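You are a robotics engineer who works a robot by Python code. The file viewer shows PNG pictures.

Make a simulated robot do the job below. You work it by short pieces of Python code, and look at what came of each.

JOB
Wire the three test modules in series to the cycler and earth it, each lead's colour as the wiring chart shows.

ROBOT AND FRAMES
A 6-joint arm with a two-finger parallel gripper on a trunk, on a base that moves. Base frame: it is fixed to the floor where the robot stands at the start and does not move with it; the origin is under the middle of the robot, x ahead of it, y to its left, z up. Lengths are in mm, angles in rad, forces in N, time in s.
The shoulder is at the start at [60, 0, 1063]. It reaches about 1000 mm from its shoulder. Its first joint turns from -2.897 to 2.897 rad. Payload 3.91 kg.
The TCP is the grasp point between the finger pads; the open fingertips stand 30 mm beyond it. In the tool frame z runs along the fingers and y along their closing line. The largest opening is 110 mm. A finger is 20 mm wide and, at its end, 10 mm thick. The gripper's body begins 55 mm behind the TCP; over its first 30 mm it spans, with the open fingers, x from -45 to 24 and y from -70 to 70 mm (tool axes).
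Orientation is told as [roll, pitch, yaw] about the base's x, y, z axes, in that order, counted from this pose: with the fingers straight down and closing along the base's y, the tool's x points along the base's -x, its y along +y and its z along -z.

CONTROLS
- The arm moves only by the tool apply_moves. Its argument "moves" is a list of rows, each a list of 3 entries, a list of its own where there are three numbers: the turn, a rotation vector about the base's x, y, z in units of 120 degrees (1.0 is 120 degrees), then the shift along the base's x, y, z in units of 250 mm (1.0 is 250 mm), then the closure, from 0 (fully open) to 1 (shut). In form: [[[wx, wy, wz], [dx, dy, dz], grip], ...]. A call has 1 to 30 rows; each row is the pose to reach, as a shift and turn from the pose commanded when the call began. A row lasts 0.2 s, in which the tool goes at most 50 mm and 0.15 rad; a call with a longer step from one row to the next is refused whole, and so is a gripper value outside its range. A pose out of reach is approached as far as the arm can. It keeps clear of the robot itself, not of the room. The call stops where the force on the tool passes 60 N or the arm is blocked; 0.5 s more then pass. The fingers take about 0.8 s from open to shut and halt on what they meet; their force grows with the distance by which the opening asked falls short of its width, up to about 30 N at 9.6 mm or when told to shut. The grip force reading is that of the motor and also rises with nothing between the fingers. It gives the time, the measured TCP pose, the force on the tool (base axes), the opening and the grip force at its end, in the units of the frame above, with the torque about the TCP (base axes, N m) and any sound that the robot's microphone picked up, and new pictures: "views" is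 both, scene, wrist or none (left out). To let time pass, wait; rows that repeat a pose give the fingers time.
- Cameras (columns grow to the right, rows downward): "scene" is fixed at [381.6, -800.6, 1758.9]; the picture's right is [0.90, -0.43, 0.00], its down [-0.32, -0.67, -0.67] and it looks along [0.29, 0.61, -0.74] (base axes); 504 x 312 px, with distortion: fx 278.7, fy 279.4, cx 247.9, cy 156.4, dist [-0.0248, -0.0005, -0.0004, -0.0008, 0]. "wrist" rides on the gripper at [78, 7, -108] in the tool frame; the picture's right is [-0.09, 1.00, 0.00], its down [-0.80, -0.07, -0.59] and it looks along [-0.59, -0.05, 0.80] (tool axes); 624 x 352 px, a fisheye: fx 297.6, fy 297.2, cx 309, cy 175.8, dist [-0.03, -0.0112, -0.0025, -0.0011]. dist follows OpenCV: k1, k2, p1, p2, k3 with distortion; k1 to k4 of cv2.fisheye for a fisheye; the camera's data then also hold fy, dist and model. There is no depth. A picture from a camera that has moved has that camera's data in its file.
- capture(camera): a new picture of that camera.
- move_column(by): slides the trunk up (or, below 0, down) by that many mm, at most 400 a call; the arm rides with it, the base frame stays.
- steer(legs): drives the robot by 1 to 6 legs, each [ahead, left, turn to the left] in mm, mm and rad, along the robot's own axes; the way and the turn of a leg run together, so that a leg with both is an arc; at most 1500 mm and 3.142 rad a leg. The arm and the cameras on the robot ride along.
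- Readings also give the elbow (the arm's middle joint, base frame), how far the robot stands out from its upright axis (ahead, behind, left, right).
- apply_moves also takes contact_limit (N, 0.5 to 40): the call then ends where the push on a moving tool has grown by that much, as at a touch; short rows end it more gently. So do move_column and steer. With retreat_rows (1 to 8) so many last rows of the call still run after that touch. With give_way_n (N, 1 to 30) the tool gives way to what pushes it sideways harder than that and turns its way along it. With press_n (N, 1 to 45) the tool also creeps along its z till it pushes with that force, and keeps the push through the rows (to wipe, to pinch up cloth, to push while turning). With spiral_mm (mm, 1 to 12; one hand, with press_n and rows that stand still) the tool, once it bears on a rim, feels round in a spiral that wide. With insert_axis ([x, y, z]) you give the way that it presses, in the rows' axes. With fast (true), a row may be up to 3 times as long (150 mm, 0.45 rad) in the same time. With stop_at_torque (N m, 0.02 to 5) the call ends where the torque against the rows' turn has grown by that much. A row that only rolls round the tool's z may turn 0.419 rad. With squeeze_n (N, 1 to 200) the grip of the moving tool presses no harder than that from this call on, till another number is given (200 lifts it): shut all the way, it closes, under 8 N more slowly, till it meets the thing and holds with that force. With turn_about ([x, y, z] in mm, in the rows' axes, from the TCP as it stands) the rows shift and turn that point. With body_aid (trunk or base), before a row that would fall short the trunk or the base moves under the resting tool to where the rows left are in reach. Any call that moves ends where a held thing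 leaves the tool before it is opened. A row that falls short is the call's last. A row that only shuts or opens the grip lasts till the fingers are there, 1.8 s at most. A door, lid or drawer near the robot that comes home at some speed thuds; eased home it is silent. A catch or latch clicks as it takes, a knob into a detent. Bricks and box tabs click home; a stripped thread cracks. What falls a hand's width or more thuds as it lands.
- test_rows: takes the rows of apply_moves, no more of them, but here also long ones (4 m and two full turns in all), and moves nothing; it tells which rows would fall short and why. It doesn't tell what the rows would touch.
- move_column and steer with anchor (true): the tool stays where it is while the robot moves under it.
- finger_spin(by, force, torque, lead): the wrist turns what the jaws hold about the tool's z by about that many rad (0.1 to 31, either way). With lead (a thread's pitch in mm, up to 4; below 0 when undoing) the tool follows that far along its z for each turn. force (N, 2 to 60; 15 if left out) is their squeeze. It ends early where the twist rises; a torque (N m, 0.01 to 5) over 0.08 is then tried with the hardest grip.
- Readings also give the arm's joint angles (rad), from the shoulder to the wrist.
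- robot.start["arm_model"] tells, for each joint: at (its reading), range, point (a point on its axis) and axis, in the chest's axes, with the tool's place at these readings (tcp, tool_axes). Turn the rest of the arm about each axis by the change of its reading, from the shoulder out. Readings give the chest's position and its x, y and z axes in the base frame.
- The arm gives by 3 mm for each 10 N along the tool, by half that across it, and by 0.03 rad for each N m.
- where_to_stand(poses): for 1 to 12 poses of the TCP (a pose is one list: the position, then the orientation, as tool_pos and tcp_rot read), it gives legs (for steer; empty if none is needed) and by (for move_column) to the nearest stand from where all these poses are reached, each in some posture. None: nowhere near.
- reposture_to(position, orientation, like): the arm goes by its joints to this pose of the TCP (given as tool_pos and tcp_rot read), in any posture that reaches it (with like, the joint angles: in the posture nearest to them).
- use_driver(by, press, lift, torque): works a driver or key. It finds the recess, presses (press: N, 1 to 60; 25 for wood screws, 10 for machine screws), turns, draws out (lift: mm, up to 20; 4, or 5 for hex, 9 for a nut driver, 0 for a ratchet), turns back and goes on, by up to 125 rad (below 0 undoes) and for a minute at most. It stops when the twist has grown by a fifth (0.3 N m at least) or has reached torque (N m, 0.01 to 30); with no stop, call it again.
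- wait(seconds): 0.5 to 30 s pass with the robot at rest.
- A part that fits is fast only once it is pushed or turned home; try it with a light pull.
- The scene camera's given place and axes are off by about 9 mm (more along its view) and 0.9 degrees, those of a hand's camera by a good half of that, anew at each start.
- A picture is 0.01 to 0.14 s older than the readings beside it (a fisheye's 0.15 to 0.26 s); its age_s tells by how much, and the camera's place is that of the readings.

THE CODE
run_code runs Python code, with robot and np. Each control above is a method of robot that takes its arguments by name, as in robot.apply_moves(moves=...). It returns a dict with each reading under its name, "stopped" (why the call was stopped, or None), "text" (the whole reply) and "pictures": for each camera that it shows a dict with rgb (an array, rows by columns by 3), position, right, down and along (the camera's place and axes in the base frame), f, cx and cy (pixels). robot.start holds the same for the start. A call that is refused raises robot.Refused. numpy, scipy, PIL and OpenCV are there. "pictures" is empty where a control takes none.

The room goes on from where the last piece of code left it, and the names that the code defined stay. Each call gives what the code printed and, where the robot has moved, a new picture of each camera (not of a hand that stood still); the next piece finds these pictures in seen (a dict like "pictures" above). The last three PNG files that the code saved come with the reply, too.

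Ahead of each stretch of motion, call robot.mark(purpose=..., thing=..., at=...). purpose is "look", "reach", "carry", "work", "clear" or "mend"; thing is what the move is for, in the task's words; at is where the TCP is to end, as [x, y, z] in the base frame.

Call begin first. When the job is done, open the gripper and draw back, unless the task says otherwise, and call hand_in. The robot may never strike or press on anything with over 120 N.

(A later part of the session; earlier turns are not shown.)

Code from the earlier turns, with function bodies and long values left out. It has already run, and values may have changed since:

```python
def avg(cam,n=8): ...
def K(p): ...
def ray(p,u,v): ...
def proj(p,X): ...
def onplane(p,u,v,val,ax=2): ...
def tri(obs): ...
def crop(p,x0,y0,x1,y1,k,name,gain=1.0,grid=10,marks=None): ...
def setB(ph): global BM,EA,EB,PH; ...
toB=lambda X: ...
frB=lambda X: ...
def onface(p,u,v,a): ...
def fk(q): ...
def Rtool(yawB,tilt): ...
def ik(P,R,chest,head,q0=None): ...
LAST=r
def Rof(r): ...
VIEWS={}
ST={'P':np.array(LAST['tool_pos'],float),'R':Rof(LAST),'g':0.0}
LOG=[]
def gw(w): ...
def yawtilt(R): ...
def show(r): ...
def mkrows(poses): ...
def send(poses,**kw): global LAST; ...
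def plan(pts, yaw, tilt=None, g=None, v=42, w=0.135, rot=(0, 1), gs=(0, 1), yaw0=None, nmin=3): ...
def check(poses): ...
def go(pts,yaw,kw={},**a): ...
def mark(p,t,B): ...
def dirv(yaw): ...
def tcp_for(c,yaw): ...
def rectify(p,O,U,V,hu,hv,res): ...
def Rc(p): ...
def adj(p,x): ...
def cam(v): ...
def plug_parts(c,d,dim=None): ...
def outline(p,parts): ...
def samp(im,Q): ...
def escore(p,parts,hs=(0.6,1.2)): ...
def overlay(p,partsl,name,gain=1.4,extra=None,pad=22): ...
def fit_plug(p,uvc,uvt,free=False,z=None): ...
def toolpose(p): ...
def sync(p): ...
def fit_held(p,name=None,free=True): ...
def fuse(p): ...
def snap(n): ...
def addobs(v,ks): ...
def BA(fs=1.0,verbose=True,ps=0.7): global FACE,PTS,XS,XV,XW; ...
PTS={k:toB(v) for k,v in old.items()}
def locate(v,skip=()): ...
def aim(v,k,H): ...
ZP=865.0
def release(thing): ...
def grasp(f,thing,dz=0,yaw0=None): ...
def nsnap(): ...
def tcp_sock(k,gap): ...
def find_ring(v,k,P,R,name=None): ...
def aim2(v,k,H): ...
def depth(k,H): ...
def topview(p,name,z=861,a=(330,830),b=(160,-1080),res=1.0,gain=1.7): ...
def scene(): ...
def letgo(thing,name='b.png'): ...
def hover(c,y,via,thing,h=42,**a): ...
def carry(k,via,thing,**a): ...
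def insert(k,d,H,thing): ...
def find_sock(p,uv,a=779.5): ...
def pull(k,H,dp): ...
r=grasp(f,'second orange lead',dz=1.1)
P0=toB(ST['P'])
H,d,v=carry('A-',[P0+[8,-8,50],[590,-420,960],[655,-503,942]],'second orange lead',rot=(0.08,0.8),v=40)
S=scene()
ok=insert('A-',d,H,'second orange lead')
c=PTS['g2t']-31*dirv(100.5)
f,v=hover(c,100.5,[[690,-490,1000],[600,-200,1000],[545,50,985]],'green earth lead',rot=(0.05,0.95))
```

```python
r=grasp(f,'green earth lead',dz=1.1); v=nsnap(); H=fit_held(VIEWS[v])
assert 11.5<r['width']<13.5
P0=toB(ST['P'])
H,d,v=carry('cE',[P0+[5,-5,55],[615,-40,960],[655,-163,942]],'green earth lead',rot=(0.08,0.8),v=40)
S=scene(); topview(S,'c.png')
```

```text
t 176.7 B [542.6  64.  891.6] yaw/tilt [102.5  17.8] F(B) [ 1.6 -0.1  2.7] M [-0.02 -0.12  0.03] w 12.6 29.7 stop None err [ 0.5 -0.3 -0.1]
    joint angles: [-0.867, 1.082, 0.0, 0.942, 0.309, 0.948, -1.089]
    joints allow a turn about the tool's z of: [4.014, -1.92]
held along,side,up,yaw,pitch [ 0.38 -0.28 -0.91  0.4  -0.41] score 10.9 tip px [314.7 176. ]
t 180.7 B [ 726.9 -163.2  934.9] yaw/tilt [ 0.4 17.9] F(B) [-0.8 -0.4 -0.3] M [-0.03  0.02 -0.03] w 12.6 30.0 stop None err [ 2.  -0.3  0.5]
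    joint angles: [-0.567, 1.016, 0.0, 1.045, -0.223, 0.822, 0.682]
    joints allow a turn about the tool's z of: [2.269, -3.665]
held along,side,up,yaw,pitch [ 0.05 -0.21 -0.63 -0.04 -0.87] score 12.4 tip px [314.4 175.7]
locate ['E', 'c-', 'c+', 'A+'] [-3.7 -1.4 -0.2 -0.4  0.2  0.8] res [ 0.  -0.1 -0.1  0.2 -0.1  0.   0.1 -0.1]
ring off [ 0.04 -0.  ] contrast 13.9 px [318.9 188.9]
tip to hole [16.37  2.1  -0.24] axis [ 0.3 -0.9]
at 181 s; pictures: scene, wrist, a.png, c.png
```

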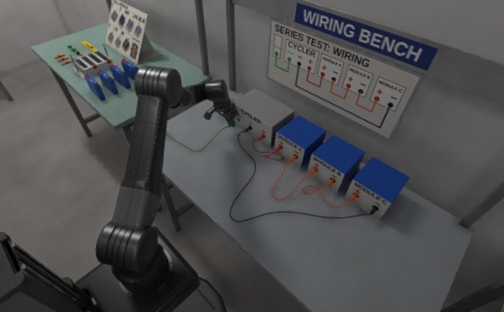

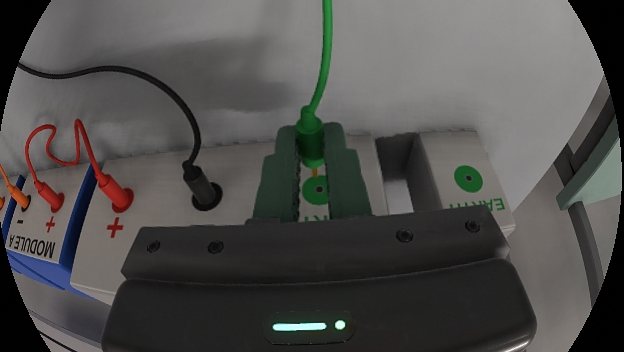

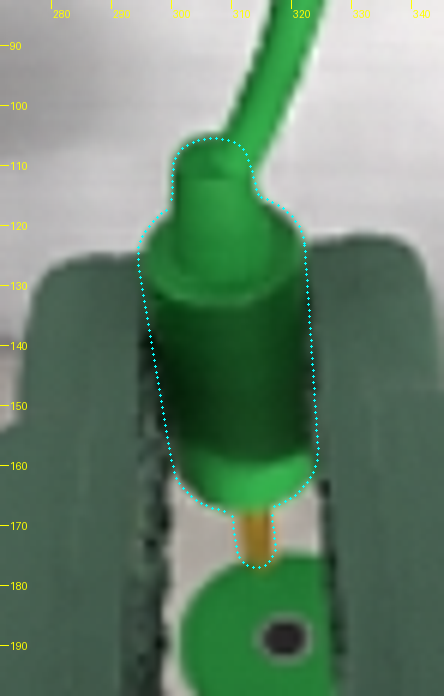

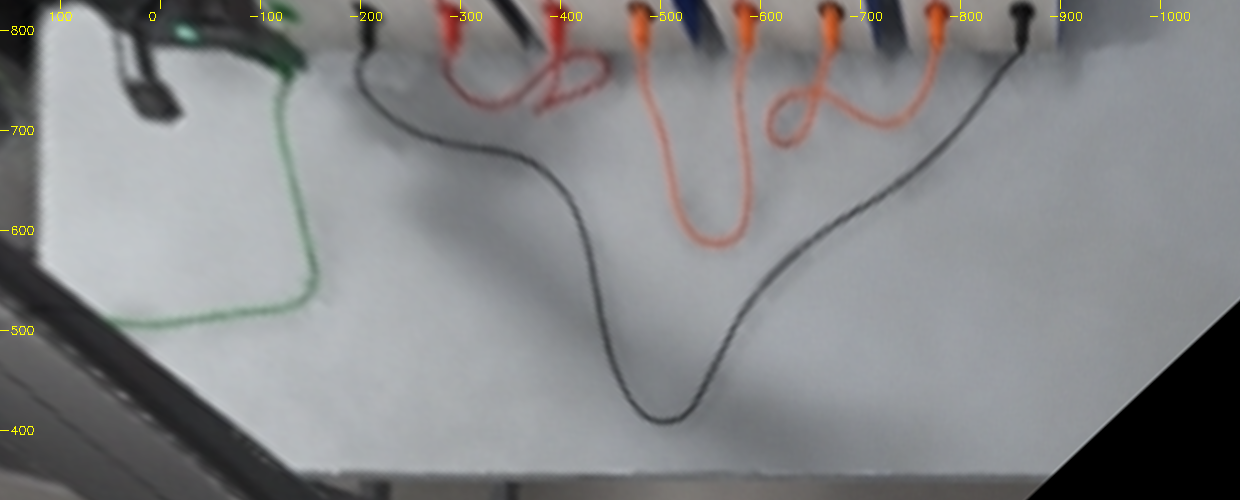

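```python
ok=insert('cE',d,H,'green earth lead');print(ok)
assert ok and toB(LAST['ft_force'])[0]>2
letgo('green earth lead')
f,v=hover(np.array([502.5,62,ZP]),101,[[690,-155,995],[515,45,985]],'green earth lead',rot=(0.05,0.95))
```

```text
t 182.7 B [ 748.1 -161.5  934.1] yaw/tilt [-0.3 17.8] F(B) [-2.9 -1.   0.8] M [-0.01  0.03 -0.07] w 12.6 30.1 stop None err [1.7 1.2 0.4]
    joint angles: [-0.553, 1.063, 0.0, 0.946, -0.211, 0.874, 0.663]
    joints allow a turn about the tool's z of: [2.269, -3.665]
locate ['E', 'c-', 'c+', 'A+'] [-1.9 -1.6  0.4 -0.5  0.1  0.6] res [ 0.  -0.1 -0.1  0.1  0.   0.   0.  -0.1]
  depth 6.2 side [0.1 0.2]
t 184.6 B [ 757.4 -161.3  934.7] yaw/tilt [-0.3 17. ] F(B) [-18.9  -1.1   1.7] M [-0.04  0.36 -0.07] w 12.5 29.6 stop None err [-4.4  1.4  1. ]
    joint angles: [-0.545, 1.093, 0.0, 0.878, -0.194, 0.927, 0.635]
    joints allow a turn about the tool's z of: [2.269, -3.491]
    heard: snap
locate ['E', 'c-', 'c+', 'A+'] [-0.1 -1.1 -0.2 -1.2  0.   1. ] res [-0.  -0.1 -0.   0.1  0.   0.   0.  -0. ]
  depth 17.2 side [-0.   0.2]
t 185.4 B [ 756.8 -161.5  934.2] yaw/tilt [-0.1 18. ] F(B) [2.6 1.2 0.1] M [-0.02  0.01  0.03] w 12.5 30.2 stop None err [5.1 1.2 0.5]
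    joint angles: [-0.548, 1.077, 0.0, 0.915, -0.208, 0.887, 0.649]
    joints allow a turn about the tool's z of: [2.269, -3.665]
locate ['E', 'c-', 'c+', 'A+'] [-0.6 -1.5 -0.5 -0.3  0.1 -0.3] res [-0.  -0.1 -0.   0.1  0.   0.  -0.  -0.1]
  depth 17.2 side [-0. -0.]
True
t 187.1 B [ 741.6 -160.4  967.1] yaw/tilt [-0.1 18. ] F(B) [ 0.2 -0.2 -0.9] M [-0.04  0.01 -0.01] w 28.5 0.1 stop None err [3.9 2.4 1.4]
    joint angles: [-0.56, 1.009, 0.0, 0.956, -0.208, 0.916, 0.656]
    joints allow a turn about the tool's z of: [2.269, -3.665]
t 191.0 B [507.2  55.3 932.9] yaw/tilt [100.8  17.9] F(B) [ 0.3 -0.2 -0.7] M [-0.01  0.    0.  ] w 28.5 0.0 stop None err [3.  2.2 0.9]
    joint angles: [-0.904, 0.956, 0.0, 1.073, 0.298, 0.925, -1.023]
    joints allow a turn about the tool's z of: [4.014, -1.92]
sync [506.5  54.8 933.1] [100.77  17.92] d [2.3 1.8 1.1] read [ 0.7  0.5 -0.2]
plug [502.12  63.5  106.91] score 16.6
at 191 s; pictures: scene, wrist, b.png, a.png
```

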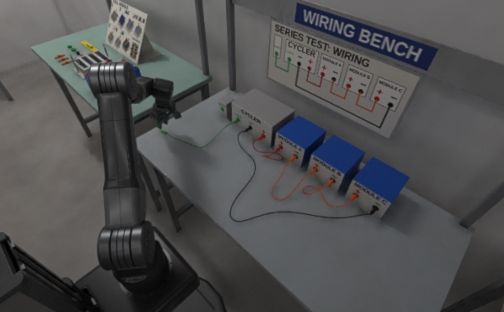

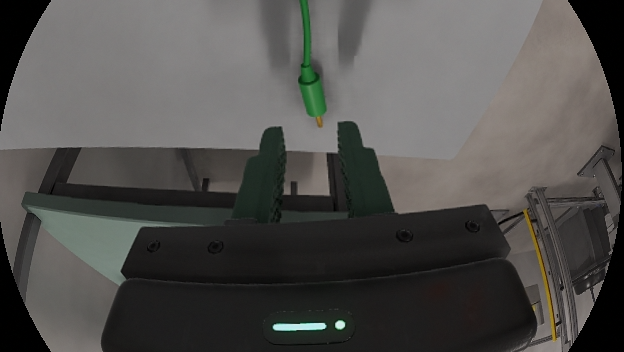

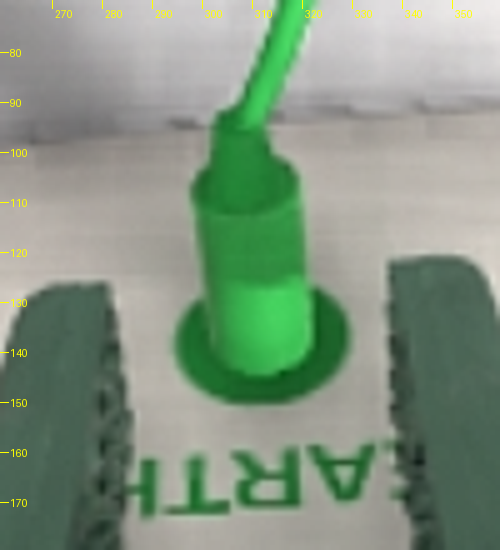

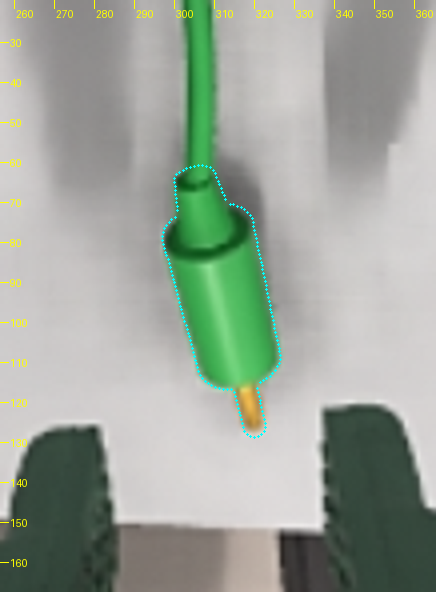

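```python
r=grasp(f,'green earth lead',dz=1.1); v=nsnap(); H=fit_held(VIEWS[v])
assert 11.5<r['width']<13.5
P0=toB(ST['P'])
H,d,v=carry('E',[P0+[6,-6,52],[590,0,958],[655,-53,942]],'green earth lead',rot=(0.08,0.82),v=40)
crop(VIEWS[v],200,100,430,230,5,'c.png',1.6)
```

```text
t 192.9 B [506.1  53.9 892.1] yaw/tilt [107.   17.9] F(B) [ 1.6 -0.1  2.2] M [ 0.01 -0.   -0.01] w 12.3 30.1 stop None err [ 1.3 -1.1  0.4]
    joint angles: [-0.899, 1.026, 0.0, 1.065, 0.332, 0.897, -1.164]
    joints allow a turn about the tool's z of: [4.189, -1.745]
held along,side,up,yaw,pitch [ 0.28 -0.27 -0.8  -0.   -2.58] score 10.1 tip px [314.3 174.4]
t 197.1 B [727.7 -53.2 932.2] yaw/tilt [ 0.2 18.1] F(B) [-0.1 -0.4 -0.6] M [0.02 0.02 0.  ] w 12.3 29.6 stop None err [ 2.7 -0.3 -2.2]
    joint angles: [-0.702, 1.143, 0.0, 0.784, -0.243, 0.983, 0.799]
    joints allow a turn about the tool's z of: [2.094, -3.665]
held along,side,up,yaw,pitch [ 0.39 -0.11 -0.69  0.26 -2.49] score 12.1 tip px [314.8 174.7]
locate ['cE', 'c-', 'c+'] [-0.2 -1.9  0.5 -0.8 -0.1  0.4] res [-0.1  0.   0.  -0.1  0.   0.1]
ring off [-0.1  0.3] contrast 14.9 px [319.3 187.4]
tip to hole [12.61  2.11  1.88] axis [ 0.4 -2.4]
at 197 s; pictures: scene, wrist, a.png, c.png
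```

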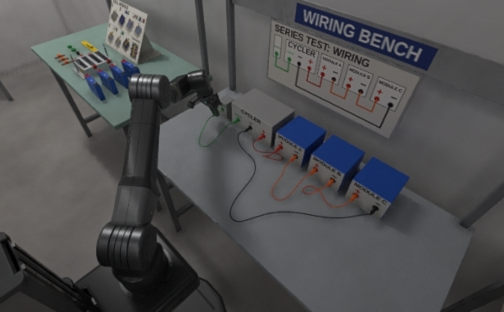

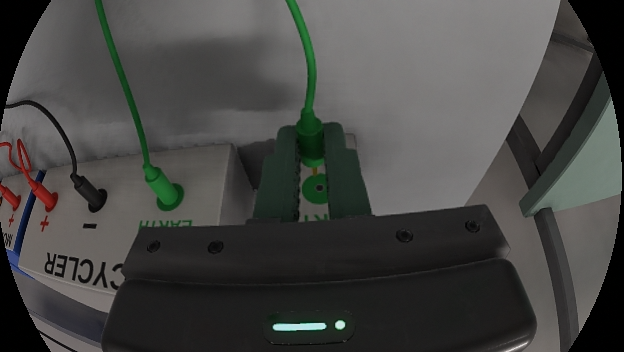

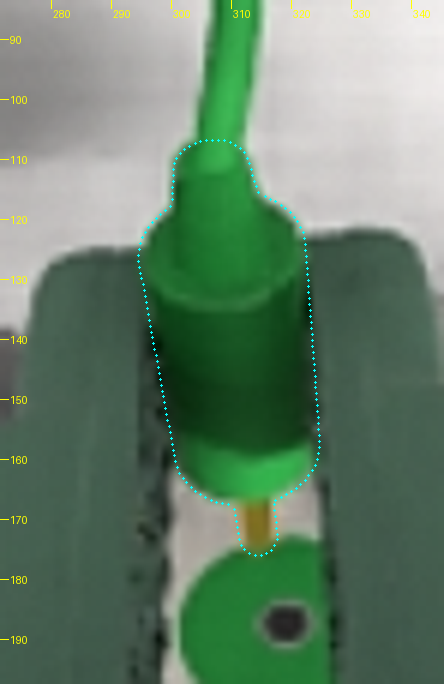

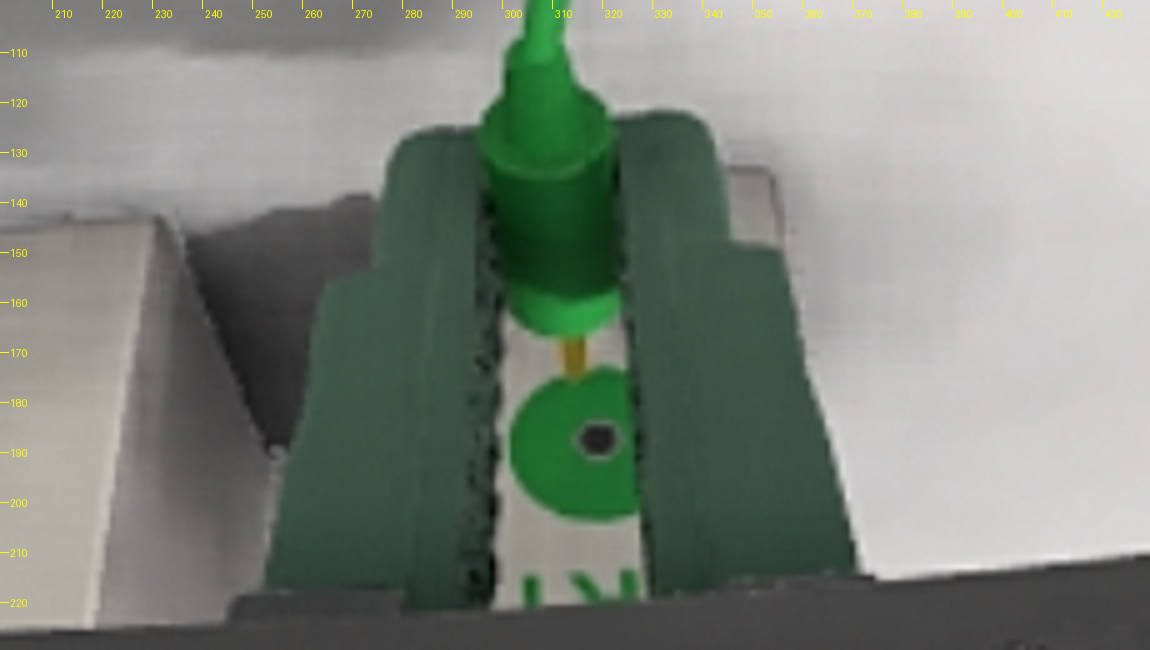

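```python
ok=insert('E',d,H,'green earth lead');print(ok)
```

```text
t 199.0 B [744.1 -50.8 933.4] yaw/tilt [ 0.1 19.3] F(B) [-1.7 -1.8  0.2] M [-0.03  0.02 -0.06] w 12.3 29.7 stop None err [-1.3  2.2 -0.4]
    joint angles: [-0.691, 1.178, 0.0, 0.712, -0.253, 1.0, 0.789]
    joints allow a turn about the tool's z of: [2.094, -3.665]
locate ['cE', 'c-', 'c+'] [-0.6 -1.7  0.2 -0.5  0.  -0.3] res [-0.1 -0.   0.1  0.  -0.   0. ]
  depth 4.4 side [-0.2 -0.3]
t 200.8 B [756.7 -51.5 934.6] yaw/tilt [-0. 19.] F(B) [-9.2 -3.8  0.3] M [-0.09  0.16 -0.08] w 12.3 30.4 stop None err [-4.1  1.5  0.8]
    joint angles: [-0.679, 1.213, 0.0, 0.635, -0.239, 1.047, 0.764]
    joints allow a turn about the tool's z of: [2.094, -3.665]
    heard: snap
locate ['cE', 'c-', 'c+'] [-1.5 -1.1 -0.5 -0.2  0.2 -0.2] res [-0.  -0.1 -0.1  0.1  0.1 -0. ]
  depth 16.3 side [0.2 0.1]
t 201.6 B [756.5 -51.8 934.1] yaw/tilt [ 0.1 19.7] F(B) [ 5.4 -0.4  0.9] M [ 0.04 -0.12 -0.02] w 12.3 30.5 stop None err [1.8 1.2 0.3]
    joint angles: [-0.682, 1.199, 0.0, 0.665, -0.25, 1.016, 0.773]
    joints allow a turn about the tool's z of: [2.094, -3.665]
locate ['cE', 'c-', 'c+'] [-0.9 -1.3 -0.3  0.1  0.1 -0.3] res [-0.1 -0.1  0.1  0.1 -0.  -0.1]
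  depth 17.7 side [-0.1 -0.3]
True
at 202 s; pictures: scene, wrist
```

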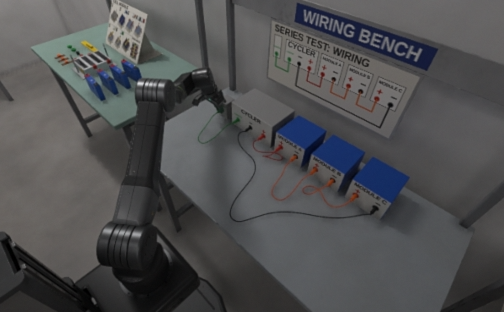

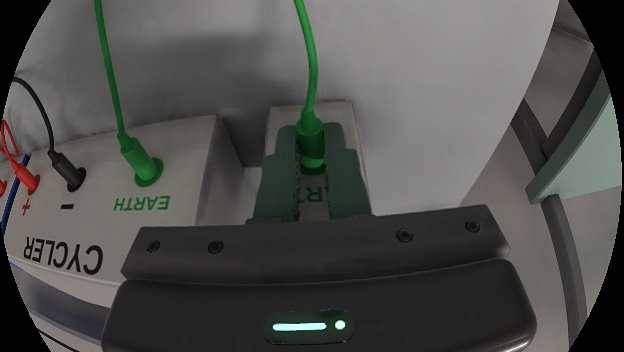

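```python
letgo('green earth lead')
mark('clear','green earth lead',[540,-230,1080])
r=go([[690,-65,1030],[540,-230,1080]],0,g=0.0,gs=(0.2,0.9))
v=nsnap(); S=adj(avg('scene',8),XS)
crop(S,185,15,435,235,5,'a.png',1.8,grid=0); crop(VIEWS[v],0,0,624,240,2,'c.png',1.4,grid=0)
print([l for r in LOG for l in r['text'].split('\n') if 'heard' in l], max(np.linalg.norm(r['ft_force']) for r in LOG))
```

```text
t 204.5 B [740.1 -51.5 966.9] yaw/tilt [ 0.2 19.7] F(B) [ 0.6 -0.7 -0.4] M [ 0.03 -0.   -0.02] w 29.3 0.0 stop None err [-0.7  1.5  1.1]
    joint angles: [-0.695, 1.126, 0.0, 0.724, -0.253, 1.035, 0.782]
    joints allow a turn about the tool's z of: [2.094, -3.665]
t 207.5 B [ 539.2 -228.  1080.4] yaw/tilt [ 0.1 18.4] F(B) [ 0.3 -0.6  0. ] M [ 0.04  0.01 -0.01] w 109.9 0.0 stop None err [-0.8  2.   0.4]
    joint angles: [-0.665, 0.445, 0.0, 1.609, -0.258, 0.845, 0.803]
    joints allow a turn about the tool's z of: [2.094, -3.665]
['heard: snap', 'heard: snap', 'heard: snap', 'heard: snap', 'heard: snap', 'heard: snap', 'heard: snap', 'heard: snap', 'heard: snap', 'heard: snap'] 18.962331080328703
at 208 s; pictures: scene, wrist, b.png, a.png, c.png
```

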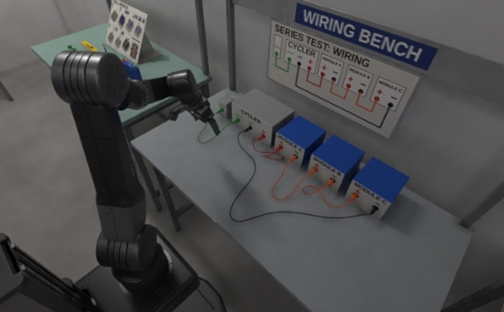

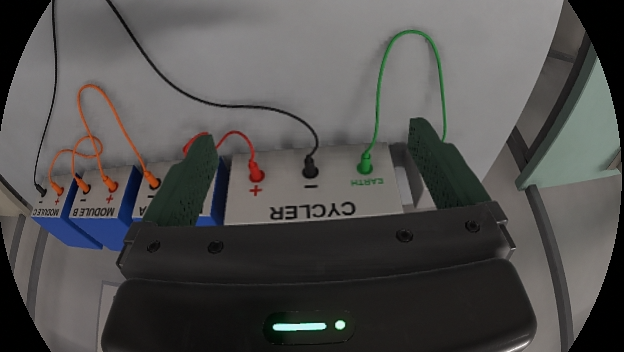

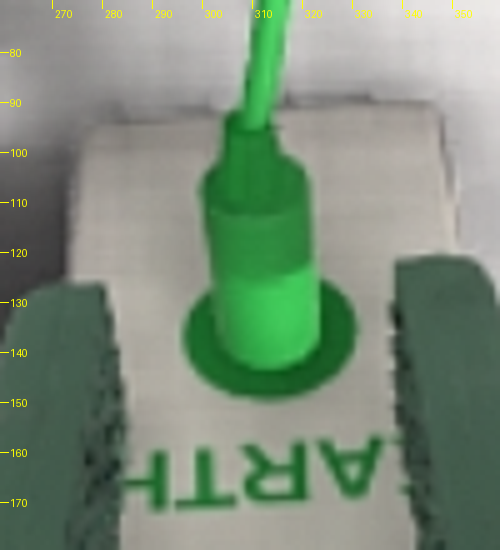

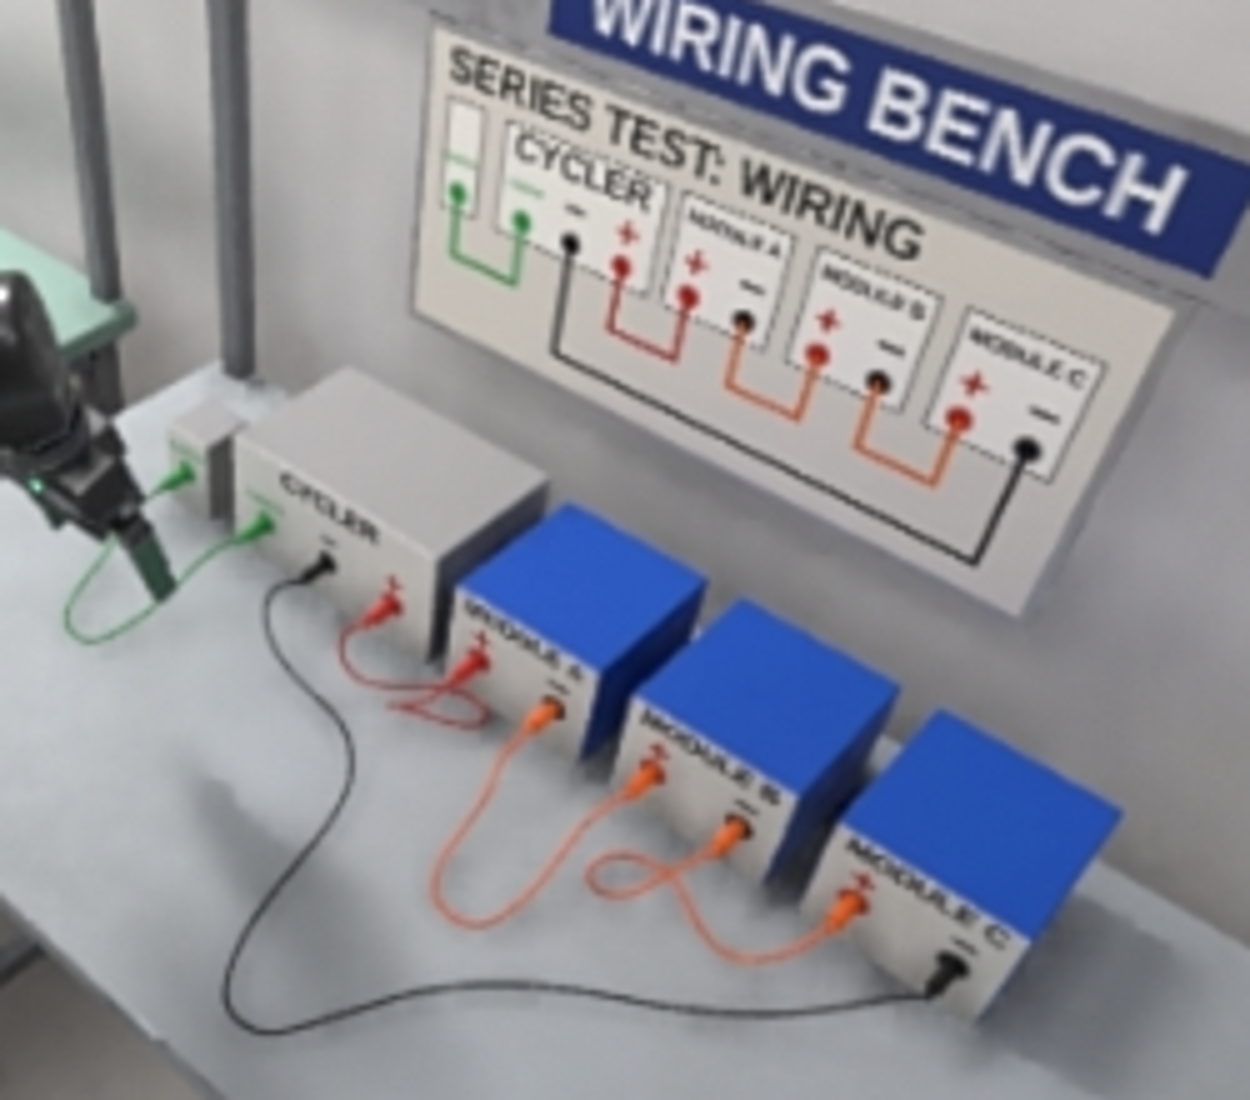

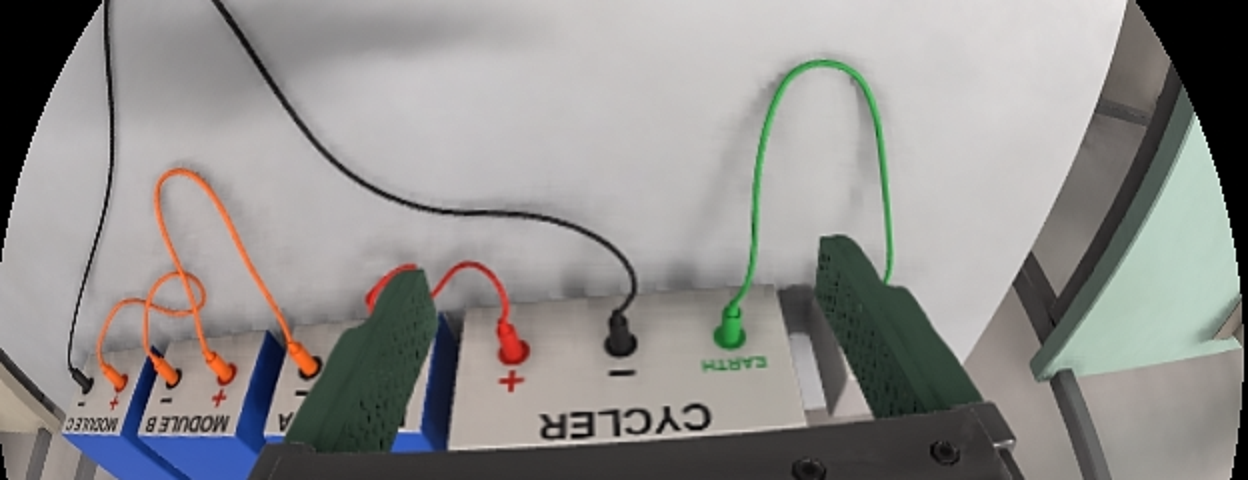

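Request:
hand_in()

```text
Handed in.
```

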